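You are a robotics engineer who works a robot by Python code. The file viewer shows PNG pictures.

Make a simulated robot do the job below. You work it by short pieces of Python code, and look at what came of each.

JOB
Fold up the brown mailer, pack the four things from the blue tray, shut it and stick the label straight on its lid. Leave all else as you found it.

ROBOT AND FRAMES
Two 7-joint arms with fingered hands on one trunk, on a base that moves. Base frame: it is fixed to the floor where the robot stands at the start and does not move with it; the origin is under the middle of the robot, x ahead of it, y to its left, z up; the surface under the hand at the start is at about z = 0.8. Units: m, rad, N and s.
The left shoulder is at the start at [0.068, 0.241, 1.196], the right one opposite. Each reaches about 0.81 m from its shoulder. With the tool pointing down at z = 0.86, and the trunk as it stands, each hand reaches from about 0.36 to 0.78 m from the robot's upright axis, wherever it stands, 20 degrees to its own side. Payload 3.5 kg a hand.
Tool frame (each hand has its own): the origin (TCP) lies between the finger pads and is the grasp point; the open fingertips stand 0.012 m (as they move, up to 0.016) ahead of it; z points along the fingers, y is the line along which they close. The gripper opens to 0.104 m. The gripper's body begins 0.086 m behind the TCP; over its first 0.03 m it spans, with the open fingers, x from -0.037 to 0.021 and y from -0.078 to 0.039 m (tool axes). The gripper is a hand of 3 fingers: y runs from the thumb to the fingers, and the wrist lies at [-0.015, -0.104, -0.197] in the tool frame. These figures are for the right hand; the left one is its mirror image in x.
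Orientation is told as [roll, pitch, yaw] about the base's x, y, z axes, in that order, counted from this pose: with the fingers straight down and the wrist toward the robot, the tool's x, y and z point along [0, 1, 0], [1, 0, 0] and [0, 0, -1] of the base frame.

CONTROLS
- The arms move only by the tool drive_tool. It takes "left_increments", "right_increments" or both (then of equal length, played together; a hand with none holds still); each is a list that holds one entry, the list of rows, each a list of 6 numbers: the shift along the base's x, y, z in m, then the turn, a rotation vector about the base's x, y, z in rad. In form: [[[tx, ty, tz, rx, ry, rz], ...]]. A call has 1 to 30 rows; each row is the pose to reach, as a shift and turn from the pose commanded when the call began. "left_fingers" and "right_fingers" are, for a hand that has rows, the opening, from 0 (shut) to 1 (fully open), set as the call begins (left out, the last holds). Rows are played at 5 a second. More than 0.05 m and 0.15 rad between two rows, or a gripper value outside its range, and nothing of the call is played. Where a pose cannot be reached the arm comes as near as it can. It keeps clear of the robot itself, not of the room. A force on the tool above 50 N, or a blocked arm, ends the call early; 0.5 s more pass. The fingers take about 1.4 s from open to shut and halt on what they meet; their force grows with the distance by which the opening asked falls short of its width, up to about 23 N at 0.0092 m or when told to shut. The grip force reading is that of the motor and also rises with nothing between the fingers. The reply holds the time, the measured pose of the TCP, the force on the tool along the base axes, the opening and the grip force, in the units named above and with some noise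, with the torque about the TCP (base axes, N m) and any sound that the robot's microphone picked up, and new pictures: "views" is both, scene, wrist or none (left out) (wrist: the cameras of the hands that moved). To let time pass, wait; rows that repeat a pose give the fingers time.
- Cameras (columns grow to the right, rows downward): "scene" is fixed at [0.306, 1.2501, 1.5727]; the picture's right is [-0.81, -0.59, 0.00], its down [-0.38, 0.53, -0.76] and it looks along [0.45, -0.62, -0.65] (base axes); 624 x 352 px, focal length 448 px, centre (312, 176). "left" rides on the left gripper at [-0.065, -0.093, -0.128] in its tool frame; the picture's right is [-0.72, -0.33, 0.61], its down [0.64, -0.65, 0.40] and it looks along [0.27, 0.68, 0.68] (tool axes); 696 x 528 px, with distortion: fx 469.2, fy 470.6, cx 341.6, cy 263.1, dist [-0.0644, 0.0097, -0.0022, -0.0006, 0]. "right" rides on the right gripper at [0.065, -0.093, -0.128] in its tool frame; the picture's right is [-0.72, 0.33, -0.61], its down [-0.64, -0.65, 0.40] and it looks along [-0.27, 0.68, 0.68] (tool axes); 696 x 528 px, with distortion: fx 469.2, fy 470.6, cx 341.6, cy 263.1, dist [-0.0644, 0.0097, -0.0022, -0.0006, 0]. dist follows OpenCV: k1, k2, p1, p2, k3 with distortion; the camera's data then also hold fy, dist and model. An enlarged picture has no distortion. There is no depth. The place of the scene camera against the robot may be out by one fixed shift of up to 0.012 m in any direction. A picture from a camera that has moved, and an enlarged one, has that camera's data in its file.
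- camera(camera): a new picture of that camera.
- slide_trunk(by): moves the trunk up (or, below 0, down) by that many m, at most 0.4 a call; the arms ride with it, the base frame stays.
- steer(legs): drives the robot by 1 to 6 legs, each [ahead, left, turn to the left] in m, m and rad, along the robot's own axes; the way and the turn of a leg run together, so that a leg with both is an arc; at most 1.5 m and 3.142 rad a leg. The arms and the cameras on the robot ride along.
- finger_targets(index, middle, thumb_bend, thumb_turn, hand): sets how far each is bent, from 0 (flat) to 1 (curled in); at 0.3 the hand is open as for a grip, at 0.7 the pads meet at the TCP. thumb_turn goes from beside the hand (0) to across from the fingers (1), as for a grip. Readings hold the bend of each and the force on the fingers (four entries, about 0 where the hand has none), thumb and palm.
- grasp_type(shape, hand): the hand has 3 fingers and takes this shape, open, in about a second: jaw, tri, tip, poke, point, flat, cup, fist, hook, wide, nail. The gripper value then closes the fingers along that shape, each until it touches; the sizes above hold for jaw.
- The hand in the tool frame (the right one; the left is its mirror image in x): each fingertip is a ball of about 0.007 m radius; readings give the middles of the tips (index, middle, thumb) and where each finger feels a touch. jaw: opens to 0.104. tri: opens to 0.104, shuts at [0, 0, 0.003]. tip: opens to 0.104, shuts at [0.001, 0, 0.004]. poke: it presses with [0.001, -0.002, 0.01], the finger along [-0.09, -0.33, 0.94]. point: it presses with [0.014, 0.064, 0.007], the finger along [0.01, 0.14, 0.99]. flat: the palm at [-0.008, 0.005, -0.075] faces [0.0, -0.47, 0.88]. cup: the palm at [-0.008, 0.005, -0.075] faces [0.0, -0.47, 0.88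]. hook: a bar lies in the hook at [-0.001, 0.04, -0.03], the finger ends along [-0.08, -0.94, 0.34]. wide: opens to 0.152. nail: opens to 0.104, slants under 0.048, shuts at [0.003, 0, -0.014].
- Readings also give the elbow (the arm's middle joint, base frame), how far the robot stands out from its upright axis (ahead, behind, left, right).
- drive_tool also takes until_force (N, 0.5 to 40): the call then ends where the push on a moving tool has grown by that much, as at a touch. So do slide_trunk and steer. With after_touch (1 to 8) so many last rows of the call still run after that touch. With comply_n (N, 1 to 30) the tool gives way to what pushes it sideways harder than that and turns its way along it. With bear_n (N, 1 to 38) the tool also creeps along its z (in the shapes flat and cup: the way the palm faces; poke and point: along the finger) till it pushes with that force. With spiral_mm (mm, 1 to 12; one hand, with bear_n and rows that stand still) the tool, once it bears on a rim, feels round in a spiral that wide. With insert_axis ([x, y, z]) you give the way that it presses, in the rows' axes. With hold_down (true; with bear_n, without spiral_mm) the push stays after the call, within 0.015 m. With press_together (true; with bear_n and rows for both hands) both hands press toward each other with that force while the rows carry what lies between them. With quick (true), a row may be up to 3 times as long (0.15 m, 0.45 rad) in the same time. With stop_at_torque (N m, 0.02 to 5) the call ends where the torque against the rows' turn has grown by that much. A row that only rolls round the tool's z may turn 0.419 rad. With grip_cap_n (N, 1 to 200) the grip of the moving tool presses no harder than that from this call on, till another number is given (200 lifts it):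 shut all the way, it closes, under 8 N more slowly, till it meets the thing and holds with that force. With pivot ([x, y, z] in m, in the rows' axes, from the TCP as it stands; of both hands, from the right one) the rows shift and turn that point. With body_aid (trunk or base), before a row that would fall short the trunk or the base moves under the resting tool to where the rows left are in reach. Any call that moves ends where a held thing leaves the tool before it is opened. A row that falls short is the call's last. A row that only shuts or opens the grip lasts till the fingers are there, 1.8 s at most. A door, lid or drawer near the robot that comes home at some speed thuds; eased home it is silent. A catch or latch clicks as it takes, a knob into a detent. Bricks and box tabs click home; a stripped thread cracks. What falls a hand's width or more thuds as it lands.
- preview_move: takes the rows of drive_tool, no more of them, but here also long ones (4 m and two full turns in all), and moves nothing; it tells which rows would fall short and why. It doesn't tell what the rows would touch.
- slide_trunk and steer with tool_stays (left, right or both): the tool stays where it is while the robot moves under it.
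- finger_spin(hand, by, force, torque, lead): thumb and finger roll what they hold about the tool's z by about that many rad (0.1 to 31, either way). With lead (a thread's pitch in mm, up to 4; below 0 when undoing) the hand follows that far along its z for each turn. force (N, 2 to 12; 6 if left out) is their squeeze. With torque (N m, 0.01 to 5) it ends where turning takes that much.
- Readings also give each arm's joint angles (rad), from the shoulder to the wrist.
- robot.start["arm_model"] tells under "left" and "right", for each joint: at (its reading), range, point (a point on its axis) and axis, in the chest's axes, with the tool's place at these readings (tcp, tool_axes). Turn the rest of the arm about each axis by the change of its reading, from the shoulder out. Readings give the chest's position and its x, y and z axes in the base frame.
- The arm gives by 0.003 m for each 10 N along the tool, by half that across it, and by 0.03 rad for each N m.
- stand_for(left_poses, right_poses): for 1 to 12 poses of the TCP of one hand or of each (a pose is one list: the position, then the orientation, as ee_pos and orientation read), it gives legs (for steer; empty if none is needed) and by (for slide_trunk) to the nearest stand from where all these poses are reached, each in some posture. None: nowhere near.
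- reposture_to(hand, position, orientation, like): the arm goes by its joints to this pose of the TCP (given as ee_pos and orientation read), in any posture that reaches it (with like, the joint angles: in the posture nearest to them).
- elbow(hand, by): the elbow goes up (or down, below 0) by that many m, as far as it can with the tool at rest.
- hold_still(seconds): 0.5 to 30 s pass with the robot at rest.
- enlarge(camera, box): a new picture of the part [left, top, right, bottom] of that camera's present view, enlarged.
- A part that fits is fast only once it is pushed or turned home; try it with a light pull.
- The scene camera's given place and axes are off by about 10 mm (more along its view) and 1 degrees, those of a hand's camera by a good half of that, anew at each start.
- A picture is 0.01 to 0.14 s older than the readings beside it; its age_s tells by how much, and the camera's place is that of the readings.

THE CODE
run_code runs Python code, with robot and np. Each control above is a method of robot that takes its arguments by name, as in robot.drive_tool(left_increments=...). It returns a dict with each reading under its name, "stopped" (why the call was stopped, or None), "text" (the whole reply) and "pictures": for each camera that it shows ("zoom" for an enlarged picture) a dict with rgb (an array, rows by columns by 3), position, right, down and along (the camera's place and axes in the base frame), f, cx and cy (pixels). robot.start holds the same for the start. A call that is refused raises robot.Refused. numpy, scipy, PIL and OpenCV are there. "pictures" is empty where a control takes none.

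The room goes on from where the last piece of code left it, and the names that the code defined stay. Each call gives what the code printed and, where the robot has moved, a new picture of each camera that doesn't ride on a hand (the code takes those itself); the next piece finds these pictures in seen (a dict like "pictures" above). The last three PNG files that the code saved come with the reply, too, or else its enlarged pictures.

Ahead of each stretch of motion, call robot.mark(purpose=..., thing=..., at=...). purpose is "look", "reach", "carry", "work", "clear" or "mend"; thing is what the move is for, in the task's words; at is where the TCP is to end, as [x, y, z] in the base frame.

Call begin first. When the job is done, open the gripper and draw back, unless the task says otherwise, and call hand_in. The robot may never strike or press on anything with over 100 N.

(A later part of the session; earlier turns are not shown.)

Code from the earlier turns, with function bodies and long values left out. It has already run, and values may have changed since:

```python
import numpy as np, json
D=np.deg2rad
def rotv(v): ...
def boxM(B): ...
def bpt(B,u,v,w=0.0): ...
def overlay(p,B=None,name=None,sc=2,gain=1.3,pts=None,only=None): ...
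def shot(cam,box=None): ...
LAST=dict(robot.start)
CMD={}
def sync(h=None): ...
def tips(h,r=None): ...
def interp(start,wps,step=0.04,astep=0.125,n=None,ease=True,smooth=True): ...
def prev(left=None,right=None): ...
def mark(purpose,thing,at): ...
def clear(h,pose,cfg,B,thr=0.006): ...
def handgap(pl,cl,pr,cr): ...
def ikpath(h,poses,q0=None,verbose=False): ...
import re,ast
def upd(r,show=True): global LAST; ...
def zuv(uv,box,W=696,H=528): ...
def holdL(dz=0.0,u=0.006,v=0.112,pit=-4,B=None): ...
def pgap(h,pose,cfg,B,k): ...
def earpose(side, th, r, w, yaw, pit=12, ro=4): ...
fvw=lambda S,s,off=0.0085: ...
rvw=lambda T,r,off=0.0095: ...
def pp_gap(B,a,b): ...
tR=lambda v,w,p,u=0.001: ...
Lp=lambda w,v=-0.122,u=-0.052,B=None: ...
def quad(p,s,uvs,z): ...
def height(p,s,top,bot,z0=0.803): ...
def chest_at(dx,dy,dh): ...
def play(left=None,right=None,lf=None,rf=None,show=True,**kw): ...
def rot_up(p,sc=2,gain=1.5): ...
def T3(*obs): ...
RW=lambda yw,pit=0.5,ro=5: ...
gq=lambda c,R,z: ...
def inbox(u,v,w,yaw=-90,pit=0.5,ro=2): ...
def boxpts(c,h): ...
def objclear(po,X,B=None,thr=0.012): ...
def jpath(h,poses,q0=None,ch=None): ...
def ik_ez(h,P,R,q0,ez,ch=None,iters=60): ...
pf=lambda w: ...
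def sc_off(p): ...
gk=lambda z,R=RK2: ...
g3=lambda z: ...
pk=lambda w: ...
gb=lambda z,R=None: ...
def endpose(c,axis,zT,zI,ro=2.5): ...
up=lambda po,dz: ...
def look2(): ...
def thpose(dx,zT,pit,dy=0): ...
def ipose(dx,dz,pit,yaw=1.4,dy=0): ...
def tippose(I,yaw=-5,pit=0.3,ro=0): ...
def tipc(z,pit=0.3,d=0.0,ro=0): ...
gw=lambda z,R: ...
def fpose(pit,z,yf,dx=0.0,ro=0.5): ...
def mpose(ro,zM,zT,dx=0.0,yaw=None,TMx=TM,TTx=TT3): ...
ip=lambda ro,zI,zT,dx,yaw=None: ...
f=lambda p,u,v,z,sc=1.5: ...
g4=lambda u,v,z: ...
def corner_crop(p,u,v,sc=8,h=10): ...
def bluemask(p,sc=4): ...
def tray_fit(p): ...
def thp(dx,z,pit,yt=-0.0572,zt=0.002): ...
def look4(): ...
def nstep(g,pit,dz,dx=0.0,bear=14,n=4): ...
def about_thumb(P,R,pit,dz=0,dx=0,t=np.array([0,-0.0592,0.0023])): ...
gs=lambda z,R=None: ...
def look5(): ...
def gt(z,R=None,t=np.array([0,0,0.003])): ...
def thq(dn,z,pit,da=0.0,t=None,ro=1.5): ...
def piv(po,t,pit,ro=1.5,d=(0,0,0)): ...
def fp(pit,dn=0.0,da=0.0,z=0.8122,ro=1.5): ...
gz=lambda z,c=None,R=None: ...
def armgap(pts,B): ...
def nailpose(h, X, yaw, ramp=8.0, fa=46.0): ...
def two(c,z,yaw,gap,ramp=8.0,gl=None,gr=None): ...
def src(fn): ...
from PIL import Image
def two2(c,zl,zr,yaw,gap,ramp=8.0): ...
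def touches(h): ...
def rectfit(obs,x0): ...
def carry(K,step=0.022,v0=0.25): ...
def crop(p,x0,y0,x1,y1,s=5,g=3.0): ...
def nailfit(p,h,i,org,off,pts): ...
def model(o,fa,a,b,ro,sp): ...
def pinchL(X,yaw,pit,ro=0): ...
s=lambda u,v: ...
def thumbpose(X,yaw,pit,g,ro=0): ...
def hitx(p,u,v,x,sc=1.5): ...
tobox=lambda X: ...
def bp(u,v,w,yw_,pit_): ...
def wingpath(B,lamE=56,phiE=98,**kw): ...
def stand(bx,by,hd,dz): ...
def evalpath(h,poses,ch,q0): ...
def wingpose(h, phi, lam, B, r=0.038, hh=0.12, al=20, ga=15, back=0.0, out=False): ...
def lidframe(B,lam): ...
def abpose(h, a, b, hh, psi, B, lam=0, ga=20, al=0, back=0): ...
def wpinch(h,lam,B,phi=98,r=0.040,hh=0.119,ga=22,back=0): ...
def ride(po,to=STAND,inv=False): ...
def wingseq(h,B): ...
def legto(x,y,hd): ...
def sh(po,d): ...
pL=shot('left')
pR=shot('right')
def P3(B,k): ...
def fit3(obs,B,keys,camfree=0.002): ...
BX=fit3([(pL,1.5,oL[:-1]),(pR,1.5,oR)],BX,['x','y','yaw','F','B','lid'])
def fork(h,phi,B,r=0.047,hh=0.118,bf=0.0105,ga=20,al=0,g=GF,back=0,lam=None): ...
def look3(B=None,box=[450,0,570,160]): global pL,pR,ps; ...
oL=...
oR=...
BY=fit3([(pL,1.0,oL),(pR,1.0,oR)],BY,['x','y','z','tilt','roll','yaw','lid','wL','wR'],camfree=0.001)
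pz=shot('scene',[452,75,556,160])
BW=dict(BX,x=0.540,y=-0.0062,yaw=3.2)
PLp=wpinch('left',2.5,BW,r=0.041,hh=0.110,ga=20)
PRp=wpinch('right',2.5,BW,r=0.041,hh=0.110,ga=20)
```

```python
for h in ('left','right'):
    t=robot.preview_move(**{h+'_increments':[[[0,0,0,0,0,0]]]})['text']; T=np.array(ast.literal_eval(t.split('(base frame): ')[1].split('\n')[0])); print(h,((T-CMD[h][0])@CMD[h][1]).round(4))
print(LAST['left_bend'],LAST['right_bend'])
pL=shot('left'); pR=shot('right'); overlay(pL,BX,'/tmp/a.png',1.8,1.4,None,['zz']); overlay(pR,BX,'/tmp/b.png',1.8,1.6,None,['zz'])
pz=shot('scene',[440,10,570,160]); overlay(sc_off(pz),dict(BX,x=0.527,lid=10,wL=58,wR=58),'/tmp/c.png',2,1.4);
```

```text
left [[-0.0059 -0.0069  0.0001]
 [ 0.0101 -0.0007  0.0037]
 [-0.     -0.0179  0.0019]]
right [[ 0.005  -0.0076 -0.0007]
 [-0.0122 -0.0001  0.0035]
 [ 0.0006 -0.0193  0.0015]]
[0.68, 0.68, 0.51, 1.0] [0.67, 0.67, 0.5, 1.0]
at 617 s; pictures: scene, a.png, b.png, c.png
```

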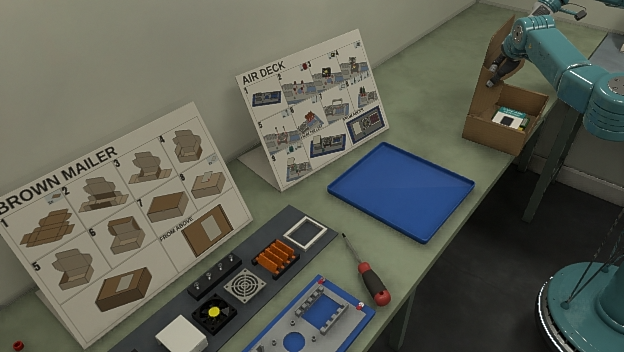

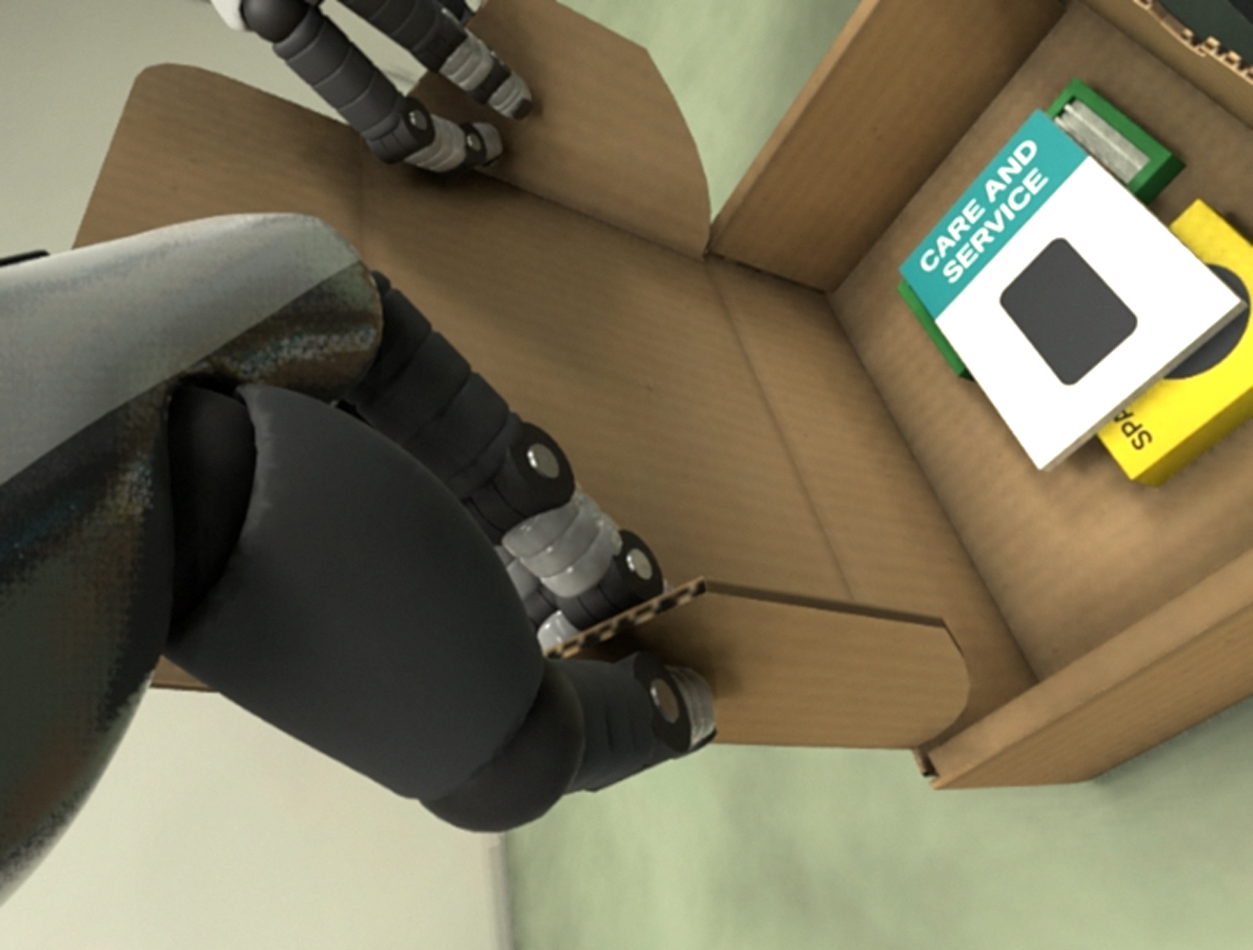

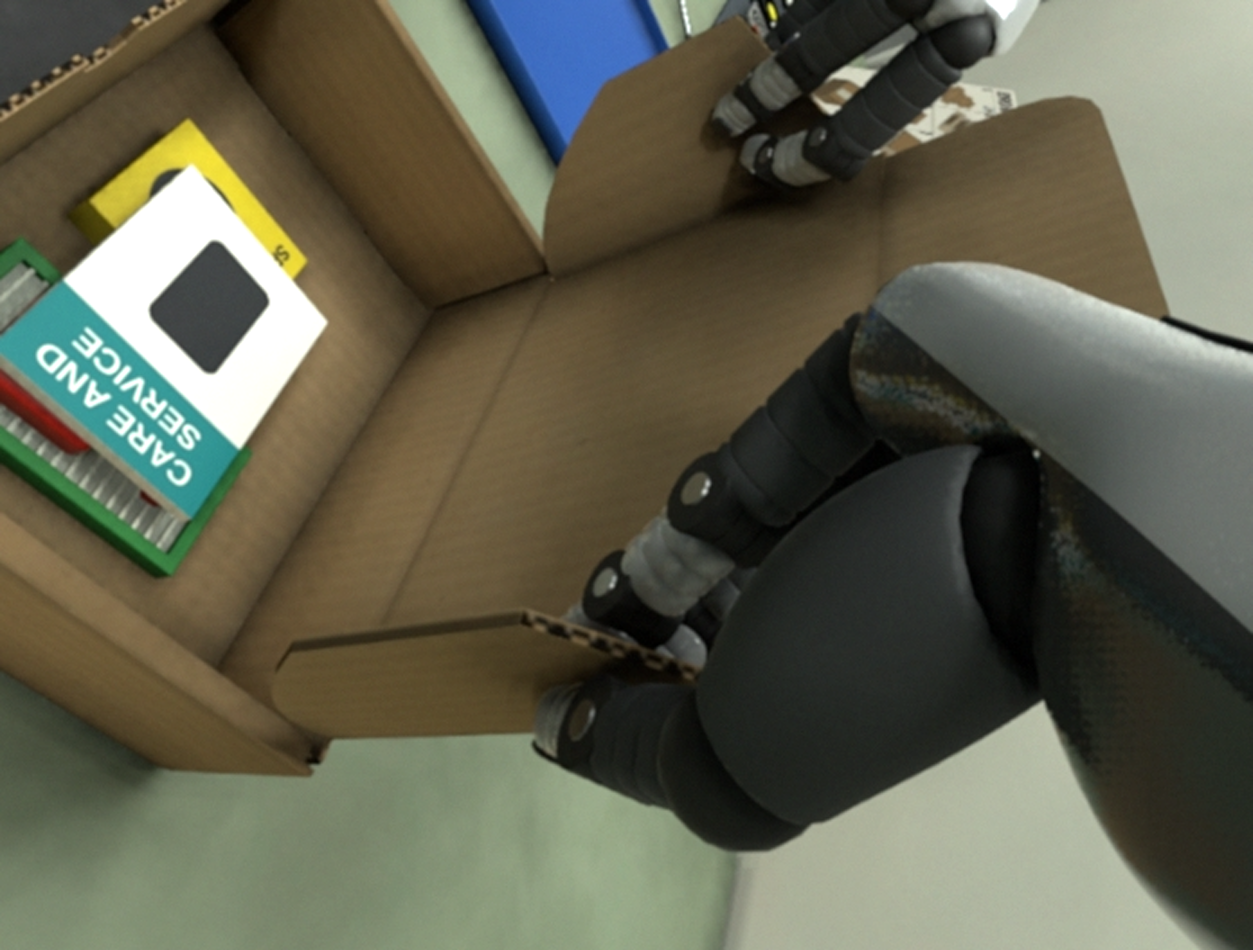

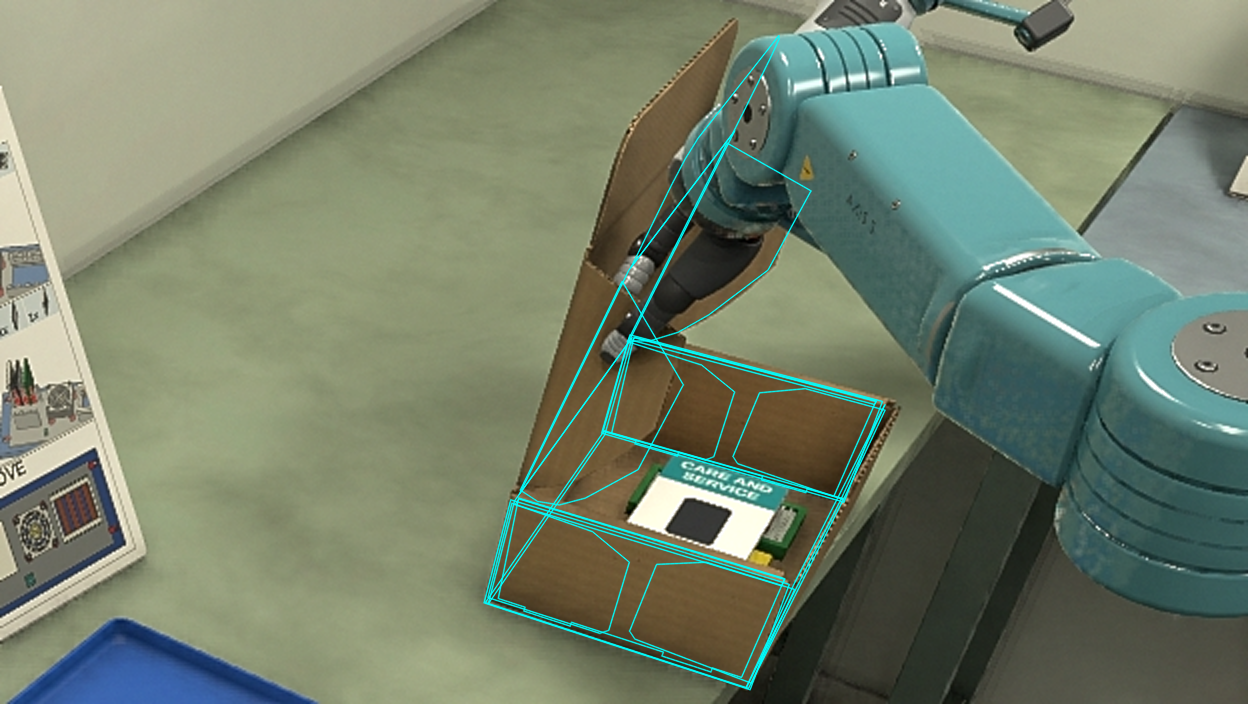

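```python
r=upd(robot.hold_still(seconds=0.5)); print(LAST['left_fingertips'],LAST['right_fingertips']); print(tips('left'),tips('right'))
pL=shot('left'); pR=shot('right')
oL=[(('wR',0.0666,0.068,0),(645,48)),(('box',0.0785,-0.114,0.0015),(829,292)),(('wL',0.0666,-0.068,0),(945,624)),(('wL',0.0666,-0.126,0),(703,584)),(('box',0.081,0.1247,0.0765),(934,787)),(('box',0.081,0.1247,0),(1096,779)),(('flap',0.064,-0.101,0),(147,67)),(('lid',0,-0.1115,0),(706,258)),(('lid',0,0.1115,0),(916,748))]
oR=[(('wL',0.0666,-0.068,0),(608,80)),(('wL',0.0666,-0.126,0),(738,15)),(('box',0.0785,0.114,0.0015),(431,308)),(('wR',0.0666,0.068,0),(290,649)),(('wR',0.0666,0.126,0),(526,616)),(('box',0.081,-0.1247,0.0765),(309,776)),(('box',0.081,-0.1247,0),(160,768)),(('flap',0.064,0.101,0),(1090,101)),(('lid',0,0.1115,0),(552,277)),(('lid',0,-0.1115,0),(330,738))]
BY=fit3([(pL,1.8,oL),(pR,1.8,oR)],dict(BX,x=0.525,wL=85,wR=85,lid=1),['x','y','z','tilt','yaw','lid','wL','wR'],camfree=0.002)
look3(BY)
```

```text
t 617.3 stopped: None [('left_mean force', [0.18, 1.51, 2.25]), ('right_mean force', [-0.52, -1.0, 1.81])]
  extra: ['left_touch: [[-0.0044, -0.0112, -0.0006], [0.012, -0.0074, 0.0029], [-0.0012, -0.0133, 0.0019]]', 'right_touch: [[0.0036, -0.011, 0.0007], [-0.0094, -0.0063, 0.0043], [0.0011, -0.0143, 0.0027]]']
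  left [0.5689, 0.0994, 0.9881] [ 22.   -3.1 -79.4] F [-0.1, 1.6, 2.8] T [0.03, 0.0, -0.03] w 0.0001 g 14.2 ff [6.5, 3.4, 0.0, 0.1, 12.1, 0.0]
  right [0.5788, -0.1109, 0.9886] [-21.8  -3.1  85.7] F [-0.5, -1.6, 1.2] T [-0.04, 0.01, 0.04] w 0.0013 g 14.1 ff [4.7, 5.3, 0.0, 0.0, 11.1, 0.1]
[[-0.0044, -0.0078, -0.0005], [0.0114, -0.0018, 0.0029], [0.0004, -0.0186, 0.0027]] [[0.0057, -0.0072, 0.0012], [-0.0079, -0.002, 0.0041], [0.0003, -0.0194, 0.0025]]
[[0.5633 0.1062 0.9865]
 [0.58   0.1034 0.9896]
 [0.5669 0.1178 0.9847]] [[ 0.5734 -0.1175  0.985 ]
 [ 0.5875 -0.1135  0.9876]
 [ 0.578  -0.1301  0.9851]]
{'x': 0.5194, 'y': -0.0062, 'z': 0.8041, 'tilt': -2.1982, 'yaw': 1.2295, 'lid': 3.5032, 'wL': 83.2692, 'wR': 74.2007} cam offs [ 2.   1.3 -0.3 -2.  -1.3  0.3]
  res [2.3 2.5 0.5 0.8 0.9 0.3 1.4 1.2 1.4 0.7 2.9 3.9 1.2 2.1 1.5 1.7 0.8 2.6 1.6]
at 617 s; pictures: scene, a.png, b.png
```

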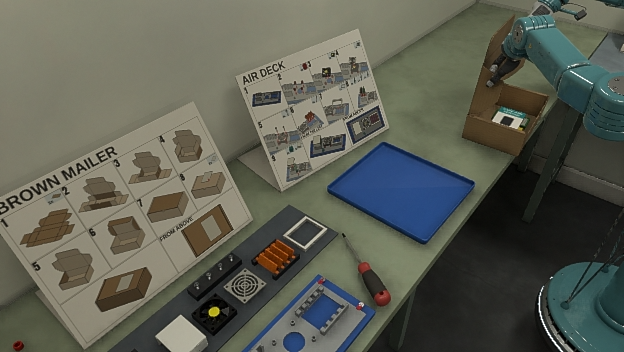

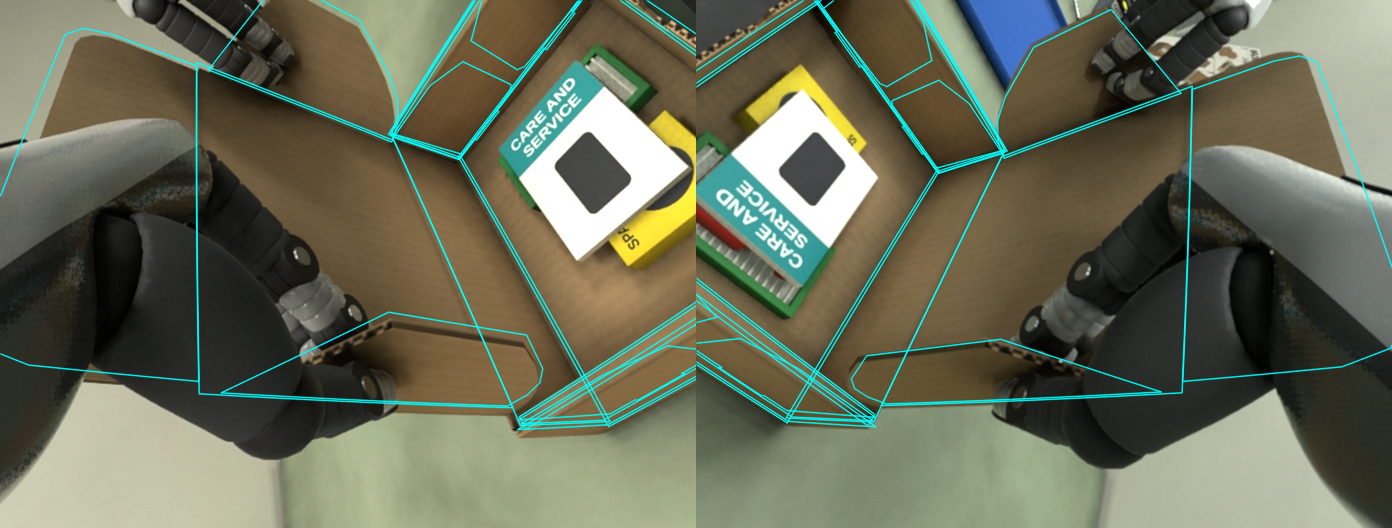

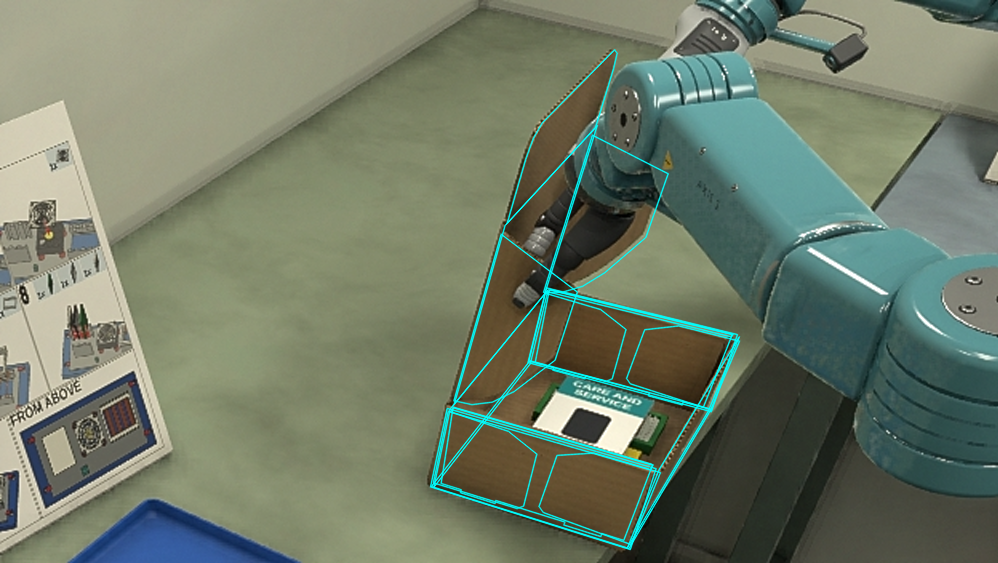

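```python
def pinchpt(h):
    t=tips(h); return (t[2]+(t[0]+t[1])/2)/2
def about(po,c,rv,d=(0,0,0)):
    Q=rotv(np.array(rv,float)); return (c+Q@(po[0]-c)+np.array(d,float),Q@po[1])
cl,cr=pinchpt('left'),pinchpt('right'); ev=(cl-cr)/np.linalg.norm(cl-cr); ev[2]=0; print(cl,cr,np.linalg.norm(cl-cr))
NL_=about(CMD['left'],cl,[0,0,D(13)],-ev*0.0115); NR_=about(CMD['right'],cr,[0,0,-D(13)],ev*0.0115)
print(handgap(NL_,0.0,NR_,0.0))
mark('work','side flaps of the lid',NR_[0])
r=play(left=interp(CMD['left'],[NL_],n=4)+[NL_],right=interp(CMD['right'],[NR_],n=4)+[NR_])
print(LAST['left_fingertips'],LAST['right_fingertips']); cl,cr=pinchpt('left'),pinchpt('right'); print(cl,cr,np.linalg.norm(cl-cr))
pL=shot('left'); pR=shot('right'); overlay(pL,BX,'/tmp/a.png',1.8,1.4,None,['zz']); overlay(pR,BX,'/tmp/b.png',1.8,1.6,None,['zz'])
pz=shot('scene',[440,10,570,160]); overlay(sc_off(pz),BX,'/tmp/c.png',2,1.4,None,['zz']);
```

```text
[0.5692 0.1113 0.9864] [ 0.5792 -0.1228  0.9857] 0.23433539666880943
(np.float64(0.095), 'palm', 'palm')
t 618.5 stopped: None []
  extra: ['left_touch: [[-0.004, -0.012, -0.0001], [0.0122, -0.0095, 0.0032], [-0.0017, -0.0133, 0.0026]]', 'right_touch: [[0.0046, -0.0107, 0.0007], [-0.0122, -0.008, 0.0025], [0.0011, -0.0135, 0.0022]]']
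  left [0.5711, 0.0895, 0.9886] [ 22.3  -3.1 -66.3] F [-0.7, 2.9, 3.2] T [0.05, 0.06, 0.0] w 0.0003 g 13.9 ff [7.1, 2.4, 0.0, 0.1, 12.3, 0.0]
  right [0.5831, -0.1013, 0.9882] [-21.7  -2.8  72.9] F [-1.0, -2.6, 0.5] T [-0.06, 0.0, 0.03] w 0.0005 g 14.4 ff [6.0, 3.5, 0.0, 0.0, 12.1, 0.1]
[[-0.0047, -0.007, 0.0004], [0.0108, -0.0029, 0.0026], [-0.0005, -0.0185, 0.002]] [[0.005, -0.0062, 0.001], [-0.0121, -0.002, 0.0035], [-0.0002, -0.0187, 0.0023]]
[0.5681 0.1009 0.9868] [ 0.5822 -0.1129  0.9862] 0.21425263354831908
at 619 s; pictures: scene, a.png, b.png, c.png
```

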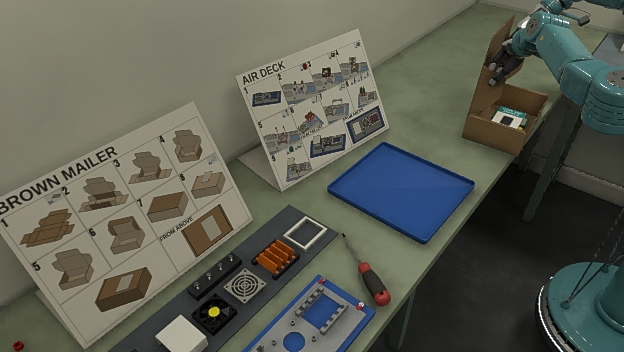

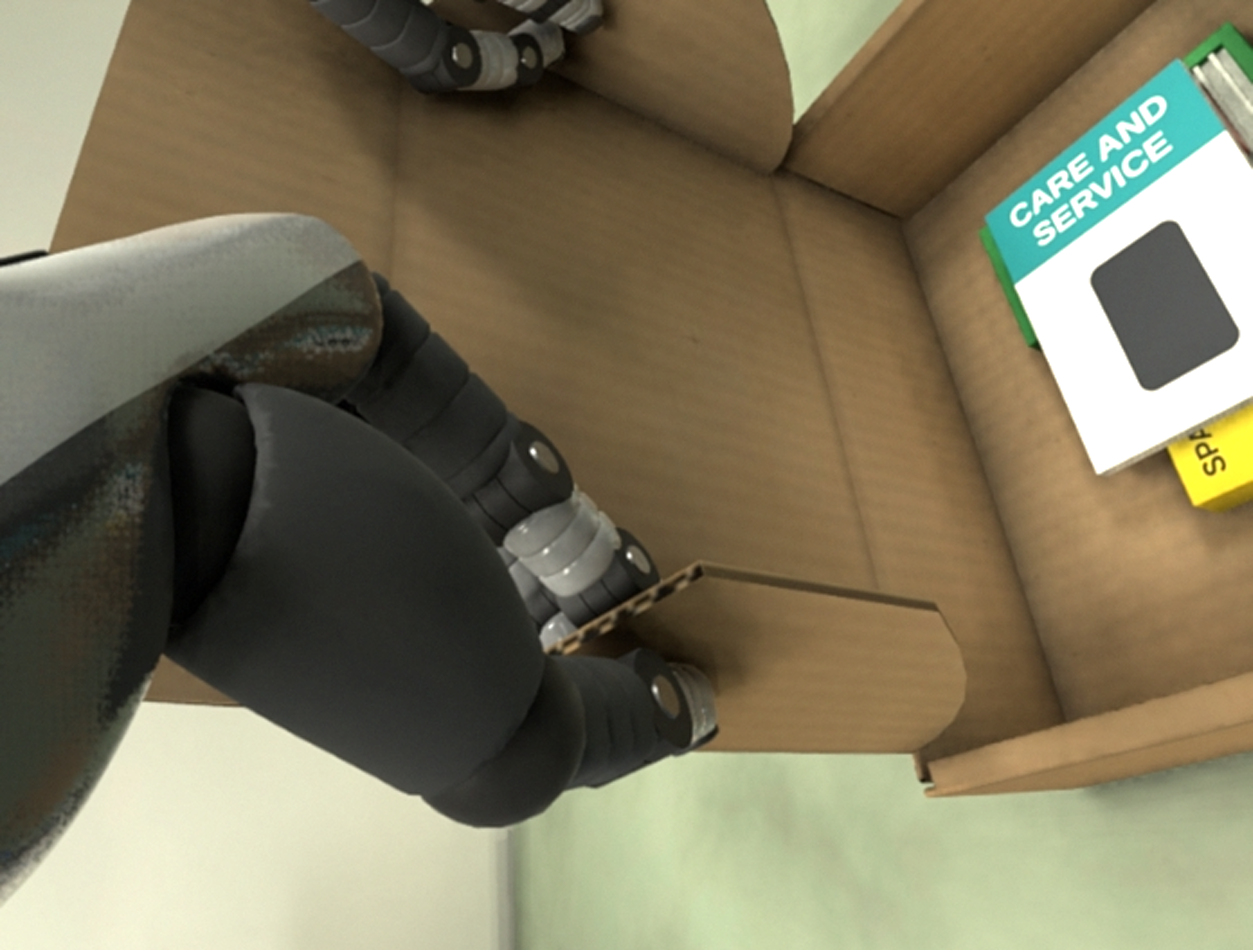

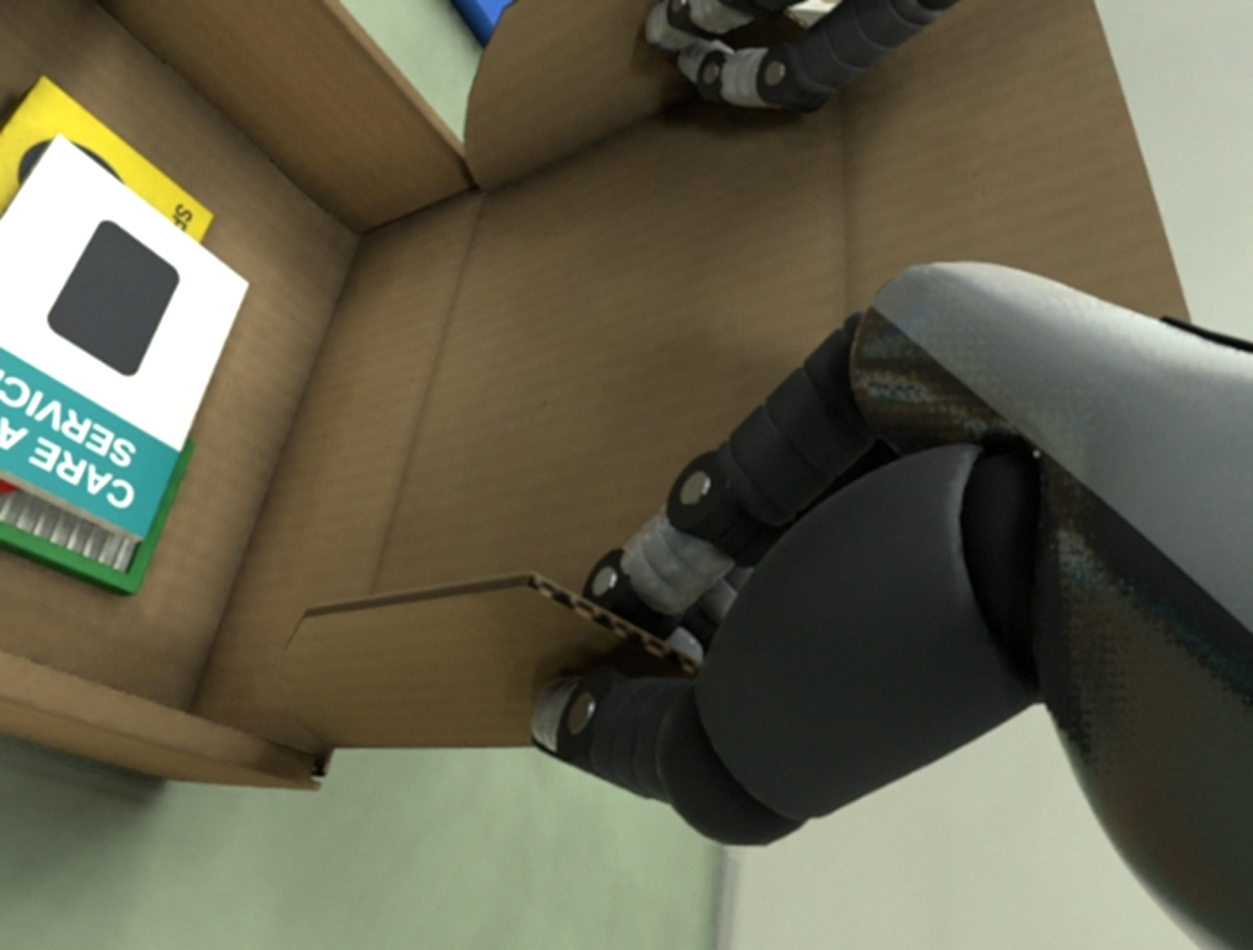

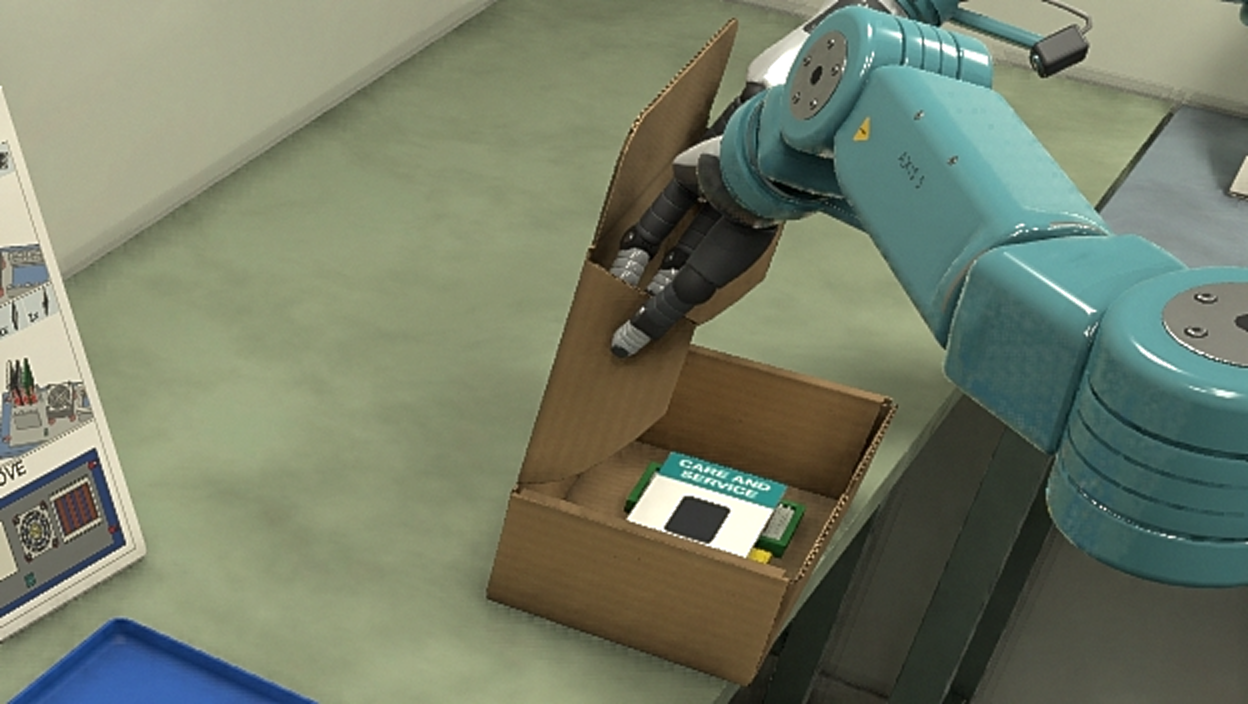

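```python
oL=[(('box',0.0785,-0.114,0.0015),(903,219)),(('wL',0.0666,-0.068,0),(936,606)),(('wL',0.0666,-0.126,0),(703,568)),(('box',0.081,0.1247,0.0765),(927,796)),(('box',0.081,0.1247,0),(1085,788)),(('lid',0,-0.1115,0),(775,173)),(('lid',0,0.1115,0),(913,752)),(('lid',0.157,0.1,0),(330,752))]
oR=[(('box',0.0785,0.114,0.0015),(359,236)),(('wR',0.0666,0.068,0),(305,613)),(('wR',0.0666,0.126,0),(531,577)),(('box',0.081,-0.1247,0.0765),(318,789)),(('box',0.081,-0.1247,0),(165,781)),(('lid',0,0.1115,0),(484,192)),(('lid',0,-0.1115,0),(333,748)),(('wL',0.0666,-0.068,0),(507,8))]
BY=fit3([(pL,1.8,oL[:-1]),(pR,1.8,oR)],dict(BY,wL=95,wR=95,tilt=0,z=0.801),['x','y','z','tilt','yaw','lid','wL','wR'],camfree=0.003)
overlay(pL,BY,'/tmp/a.png',1.5,1.4); overlay(pR,BY,'/tmp/b.png',1.5,1.6); overlay(sc_off(pz),BY,'/tmp/c.png',1.6,1.4);
```

```text
{'x': 0.5204, 'y': -0.0061, 'z': 0.8043, 'tilt': -1.3811, 'yaw': 1.4228, 'lid': 3.655, 'wL': 100.8512, 'wR': 95.3683} cam offs [ 4.   0.7  0.4 -4.  -0.7 -0.3]
  res [1.5 1.  1.4 1.4 0.4 0.5 1.1 2.5 0.7 1.2 1.3 0.4 1.7 1.8 2. ]
at 619 s; pictures: a.png, b.png, c.png
```

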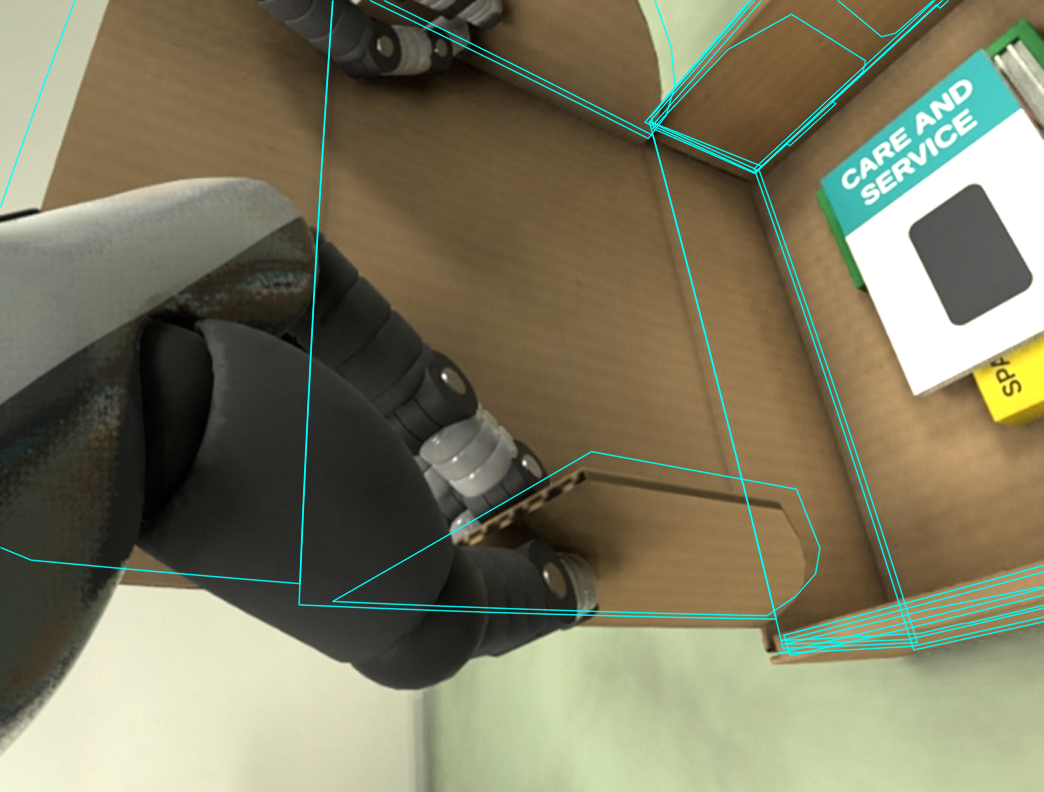

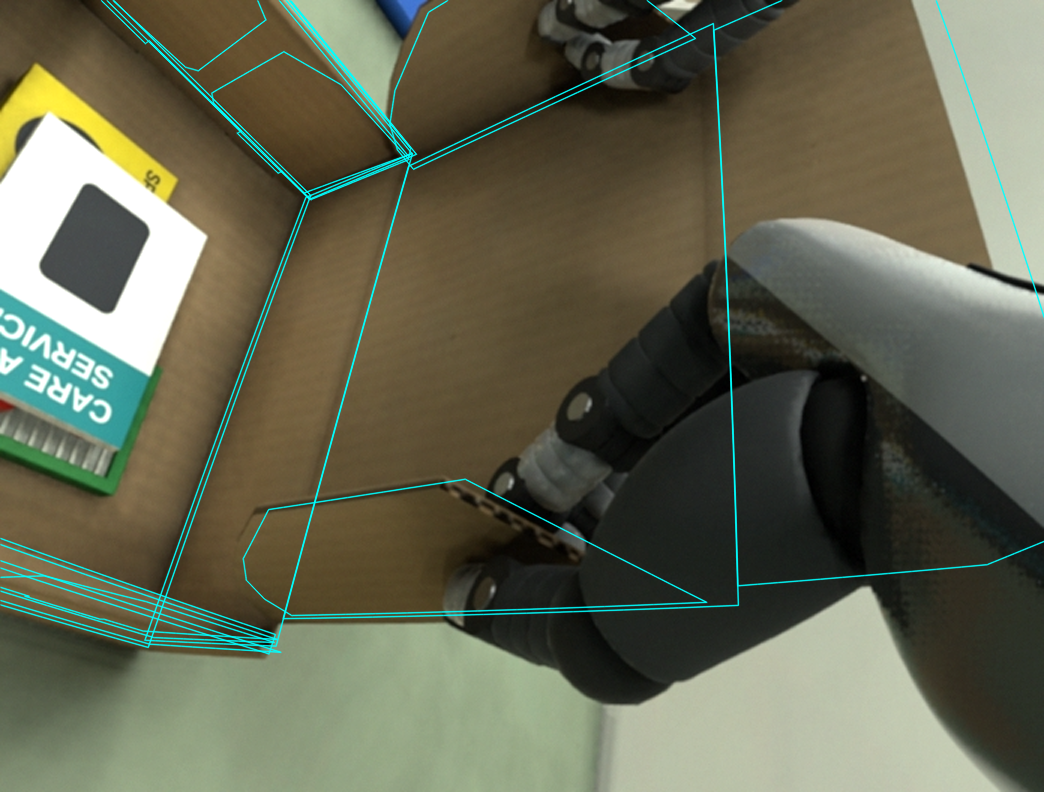

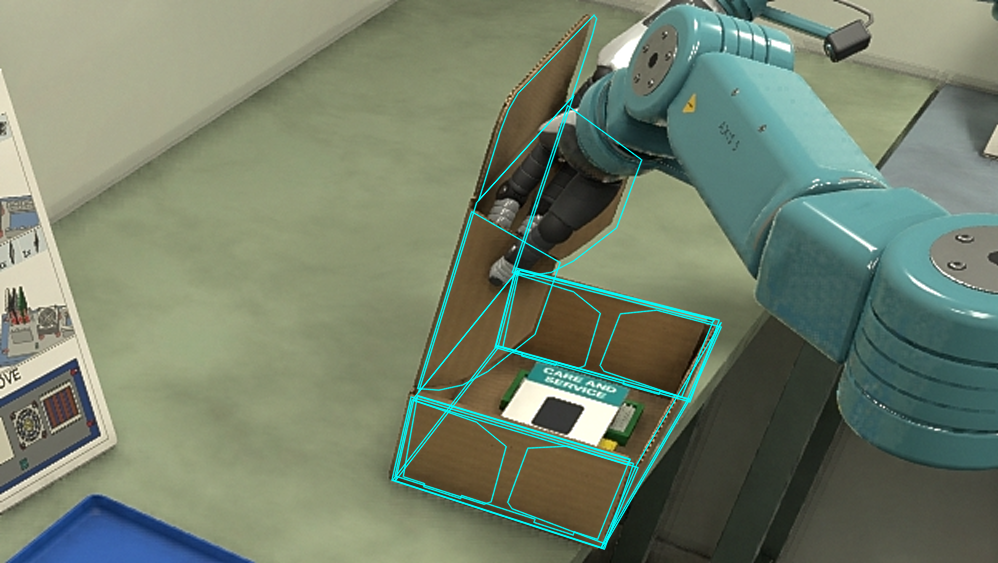

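```python
BT=dict(BY,x=0.522,z=0.801,tilt=0,yaw=2.3,lid=3)
hg=bpt(BT,0.0805,0,0.0760); axv=-boxM(BT)[:3,1]; print(hg,axv)
lams=[2,6,11,17,23,29,35,41,45.5,48]
TL=[about(CMD['left'],hg,axv*D(l)) for l in lams]; TRr=[about(CMD['right'],hg,axv*D(l)) for l in lams]
print(TL[-1][0].round(3),TRr[-1][0].round(3),ikpath('left',TL),ikpath('right',TRr))
Bq=dict(BT,lid=51); print(clear('left',TL[-1],0.0,Bq,0.02),clear('right',TRr[-1],0.0,Bq,0.02))
for h,p in (('left',TL[-1]),('right',TRr[-1])): print('wrist',(p[0]+p[1]@np.array([0.015 if h=='left' else -0.015,-0.104,-0.197])).round(3))
prev(left=TL,right=TRr)
```

```text
[ 0.6024 -0.0029  0.877 ] [ 0.0401 -0.9992 -0.    ]
[0.498 0.087 0.931] [ 0.508 -0.102  0.934] ('err 0.0000 margin 0.34 elbow z 1.010', array([ 0.73,  0.78, -1.28,  2.12, -0.68, -0.72,  0.41])) ('err 0.0000 margin 0.33 elbow z 0.980', array([ 0.5 ,  0.74, -1.  ,  2.15, -0.54, -0.62,  0.13]))
['lid/middle0+ -2', 'wL/thumb2- -8', 'flap/middle0+ 2'] ['lid/middle0+ -5', 'wR/thumb2- -9', 'flap/middle0+ -1']
wrist [0.294 0.163 0.981]
wrist [ 0.313 -0.197  0.986]
every row is in reach
left fingertips at the last pose, as now bent (base frame): [[0.495, 0.091, 0.925], [0.503, 0.093, 0.938], [0.495, 0.104, 0.924]]
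right fingertips at the last pose, as now bent (base frame): [[0.506, -0.106, 0.926], [0.514, -0.108, 0.942], [0.507, -0.119, 0.928]]
at 619 s; pictures: scene
```

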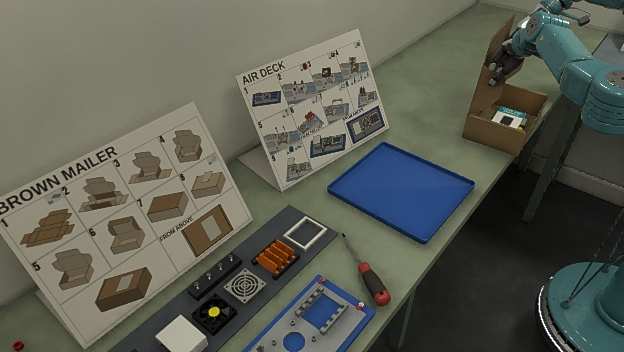

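```python
mark('work','lid of the mailer',TRr[-1][0])
r=play(left=TL,right=TRr,until_force=10)
print(pinchpt('left'),pinchpt('right'))
pL=shot('left'); pR=shot('right'); a=overlay(pL,BX,None,1.0,1.4,None,['zz']); b_=overlay(pR,BX,None,1.0,1.6,None,['zz']); Image.fromarray(np.hstack([a,b_])).save('/tmp/a.png')
pz=shot('scene',[440,30,590,160]); overlay(sc_off(pz),BX,'/tmp/b.png',2,1.4,None,['zz']); overlay(sc_off(pz),Bq,'/tmp/c.png',1.6,1.4);
```

```text
t 623.0 stopped: None []
  extra: ['left_touch: [[-0.0032, -0.0108, 0.0008], [0.012, -0.0076, 0.0032], [-0.0006, -0.0142, 0.0017]]', 'right_touch: [[0.0044, -0.0105, 0.0012], [-0.0112, -0.0082, 0.0018], [0.001, -0.0125, 0.0027]]']
  left [0.4974, 0.0864, 0.9306] [ 68.9 -17.5 -75.5] F [-0.1, 1.5, 0.9] T [0.05, 0.02, 0.03] w 0.0017 g 14.3 ff [7.3, 2.8, 0.0, 0.0, 11.6, 0.0]
  right [0.5087, -0.102, 0.9339] [-68.8 -16.2  81.4] F [-0.8, -1.5, 1.5] T [-0.03, 0.04, 0.01] w 0.0009 g 14.5 ff [4.3, 4.6, 0.0, 0.0, 10.9, 0.1]
[0.4967 0.0979 0.9278] [ 0.509  -0.1137  0.9313]
at 623 s; pictures: scene, a.png, b.png, c.png
```

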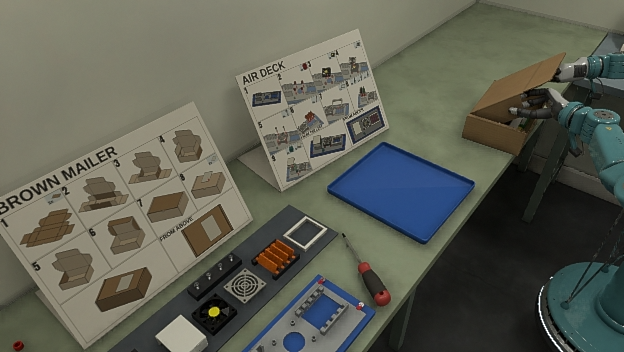

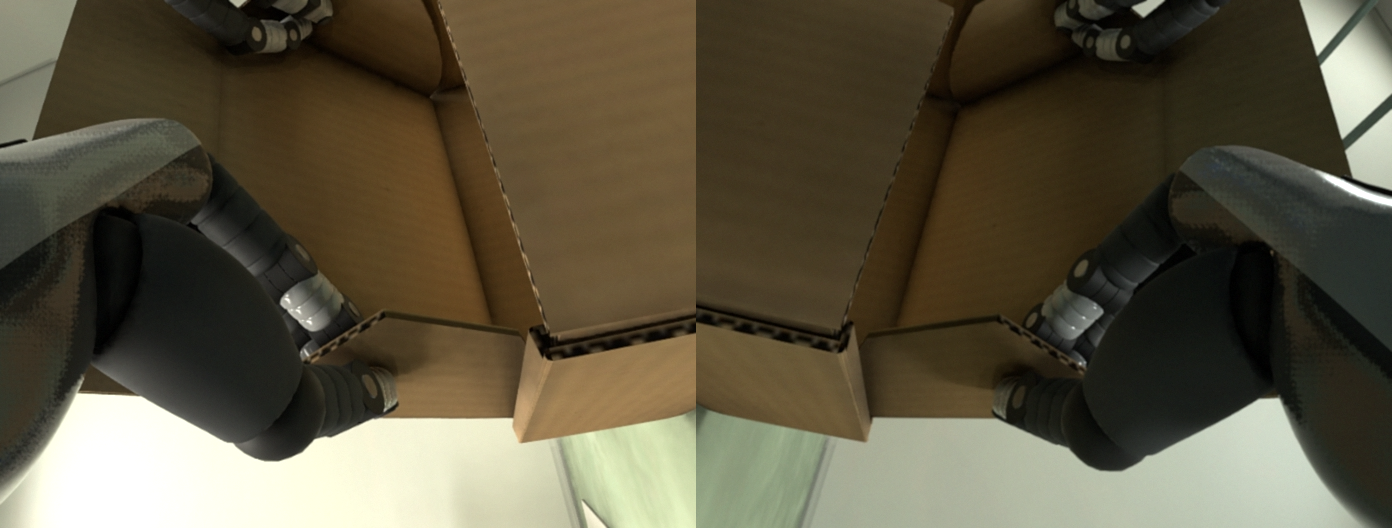

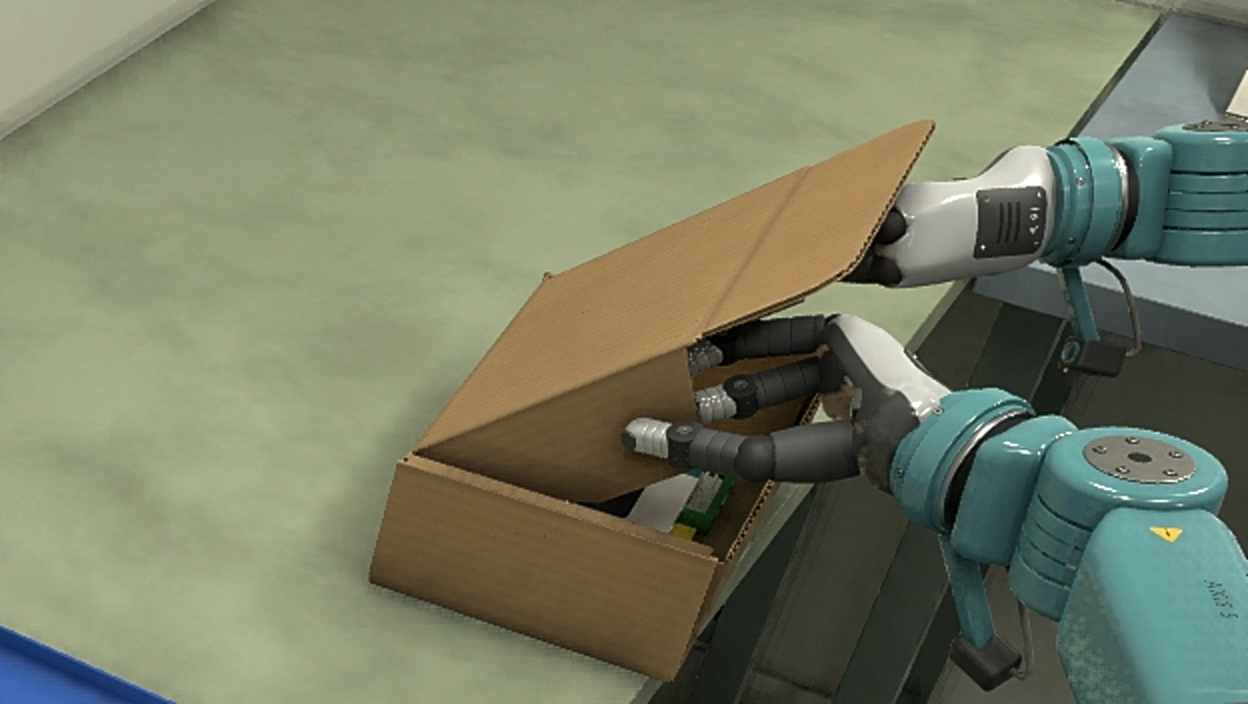

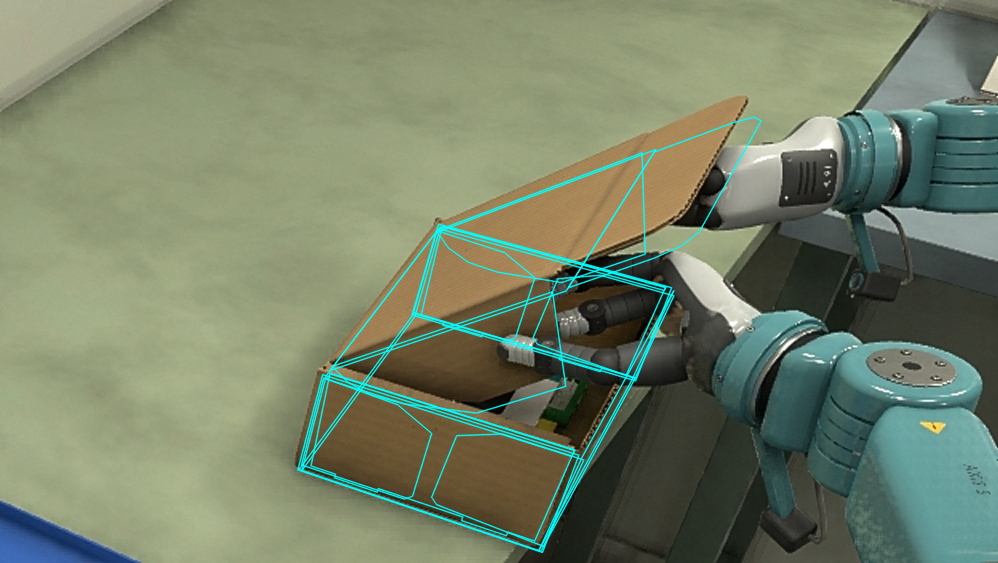

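```python
Bq=dict(BT,lid=49,wL=89,wR=89); up_=lidframe(BT,49)[1]; cl,cr=pinchpt('left'),pinchpt('right'); ev=boxM(BT)[:3,1]
OL=about(CMD['left'],cl,-up_*D(12),ev*0.008); OR=about(CMD['right'],cr,up_*D(12),-ev*0.008)
print(clear('left',OL,0.25,Bq,0.012),clear('right',OR,0.25,Bq,0.012))
for dx in (0.02,0.05,0.08): print(clear('left',sh(OL,[-dx,0,0]),0.25,Bq,0.012),clear('right',sh(OR,[-dx,0,0]),0.25,Bq,0.012))
```

```text
['lid/middle2+ 5', 'wL/thumb2- 1'] ['lid/middle2+ 2', 'wR/thumb2- 3']
['wL/thumb2- 2'] ['wR/thumb2- 2']
[] ['wR/thumb2- 11']
[] []
at 623 s; pictures: none, as the robot has not moved
```

```python
OL=about(CMD['left'],cl,-up_*D(12),ev*0.0105+[-0.004,0,-0.002]); OR=about(CMD['right'],cr,up_*D(12),-ev*0.0105+[-0.004,0,-0.002])
mark('clear','side flaps of the lid',OR[0])
r=play(left=interp(CMD['left'],[OL],n=3,ease=False)+[OL],right=interp(CMD['right'],[OR],n=3,ease=False)+[OR],lf=0.25,rf=0.25,grip_cap_n=200)
print(LAST['left_fingertips'],LAST['right_fingertips'])
ok=all(LAST[h+'_gripper_width']>0.02 and max(LAST[h+'_finger forces'])<1.0 for h in ('left','right')); print(ok)
if ok:
    mark('clear','side flaps of the lid',OR[0]+[-0.11,0,0])
    r=upd(robot.steer(legs=[[-0.11,0.0,0.0]])); sync(); print(LAST['robot x, y, heading'])
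pL=shot('left'); pR=shot('right'); overlay(pL,BX,'/tmp/a.png',1.5,1.4,None,['zz']); overlay(pR,BX,'/tmp/b.png',1.5,1.6,None,['zz'])
pz=shot('scene',[440,30,590,160]); overlay(sc_off(pz),BX,'/tmp/c.png',2,1.4,None,['zz']);
```

```text
t 624.3 stopped: None []
  left [0.4932, 0.0959, 0.9277] [ 70.   -8.8 -83.8] F [-0.5, -0.2, -0.1] T [0.0, 0.0, 0.0] w 0.0284 g 0.1 ff [0.1, 0.1, 0.0, 0.0, 0.0, 0.1]
  right [0.5034, -0.1142, 0.9291] [-70.   -7.6  89.3] F [-0.6, -0.5, 0.7] T [-0.01, 0.0, 0.0] w 0.0269 g 0.0 ff [0.0, 0.0, 0.1, 0.0, 0.1, 0.0]
[[-0.0047, 0.0211, 0.0044], [0.011, 0.0198, 0.0039], [-0.0004, -0.0254, 0.0032]] [[0.0057, 0.0203, 0.0033], [-0.0103, 0.0196, 0.0037], [-0.0003, -0.0257, 0.0025]]
True
t 626.0 stopped: None []
  left [0.3807, 0.0892, 0.9261] [ 70.   -8.8 -83.5] F [-0.1, 0.1, 0.1] T [-0.01, -0.03, -0.03] w 0.028 g 0.1 ff [0.1, 0.1, 0.0, 0.0, 0.1, 0.0]
  right [0.3925, -0.1194, 0.9294] [-70.   -7.6  89.2] F [0.2, 0.4, 0.7] T [-0.02, 0.01, 0.0] w 0.026 g 0.0 ff [0.0, 0.0, 0.0, 0.0, 0.0, 0.1]
[-0.1188, -0.0423, 0.059]
at 626 s; pictures: scene, a.png, b.png, c.png
```

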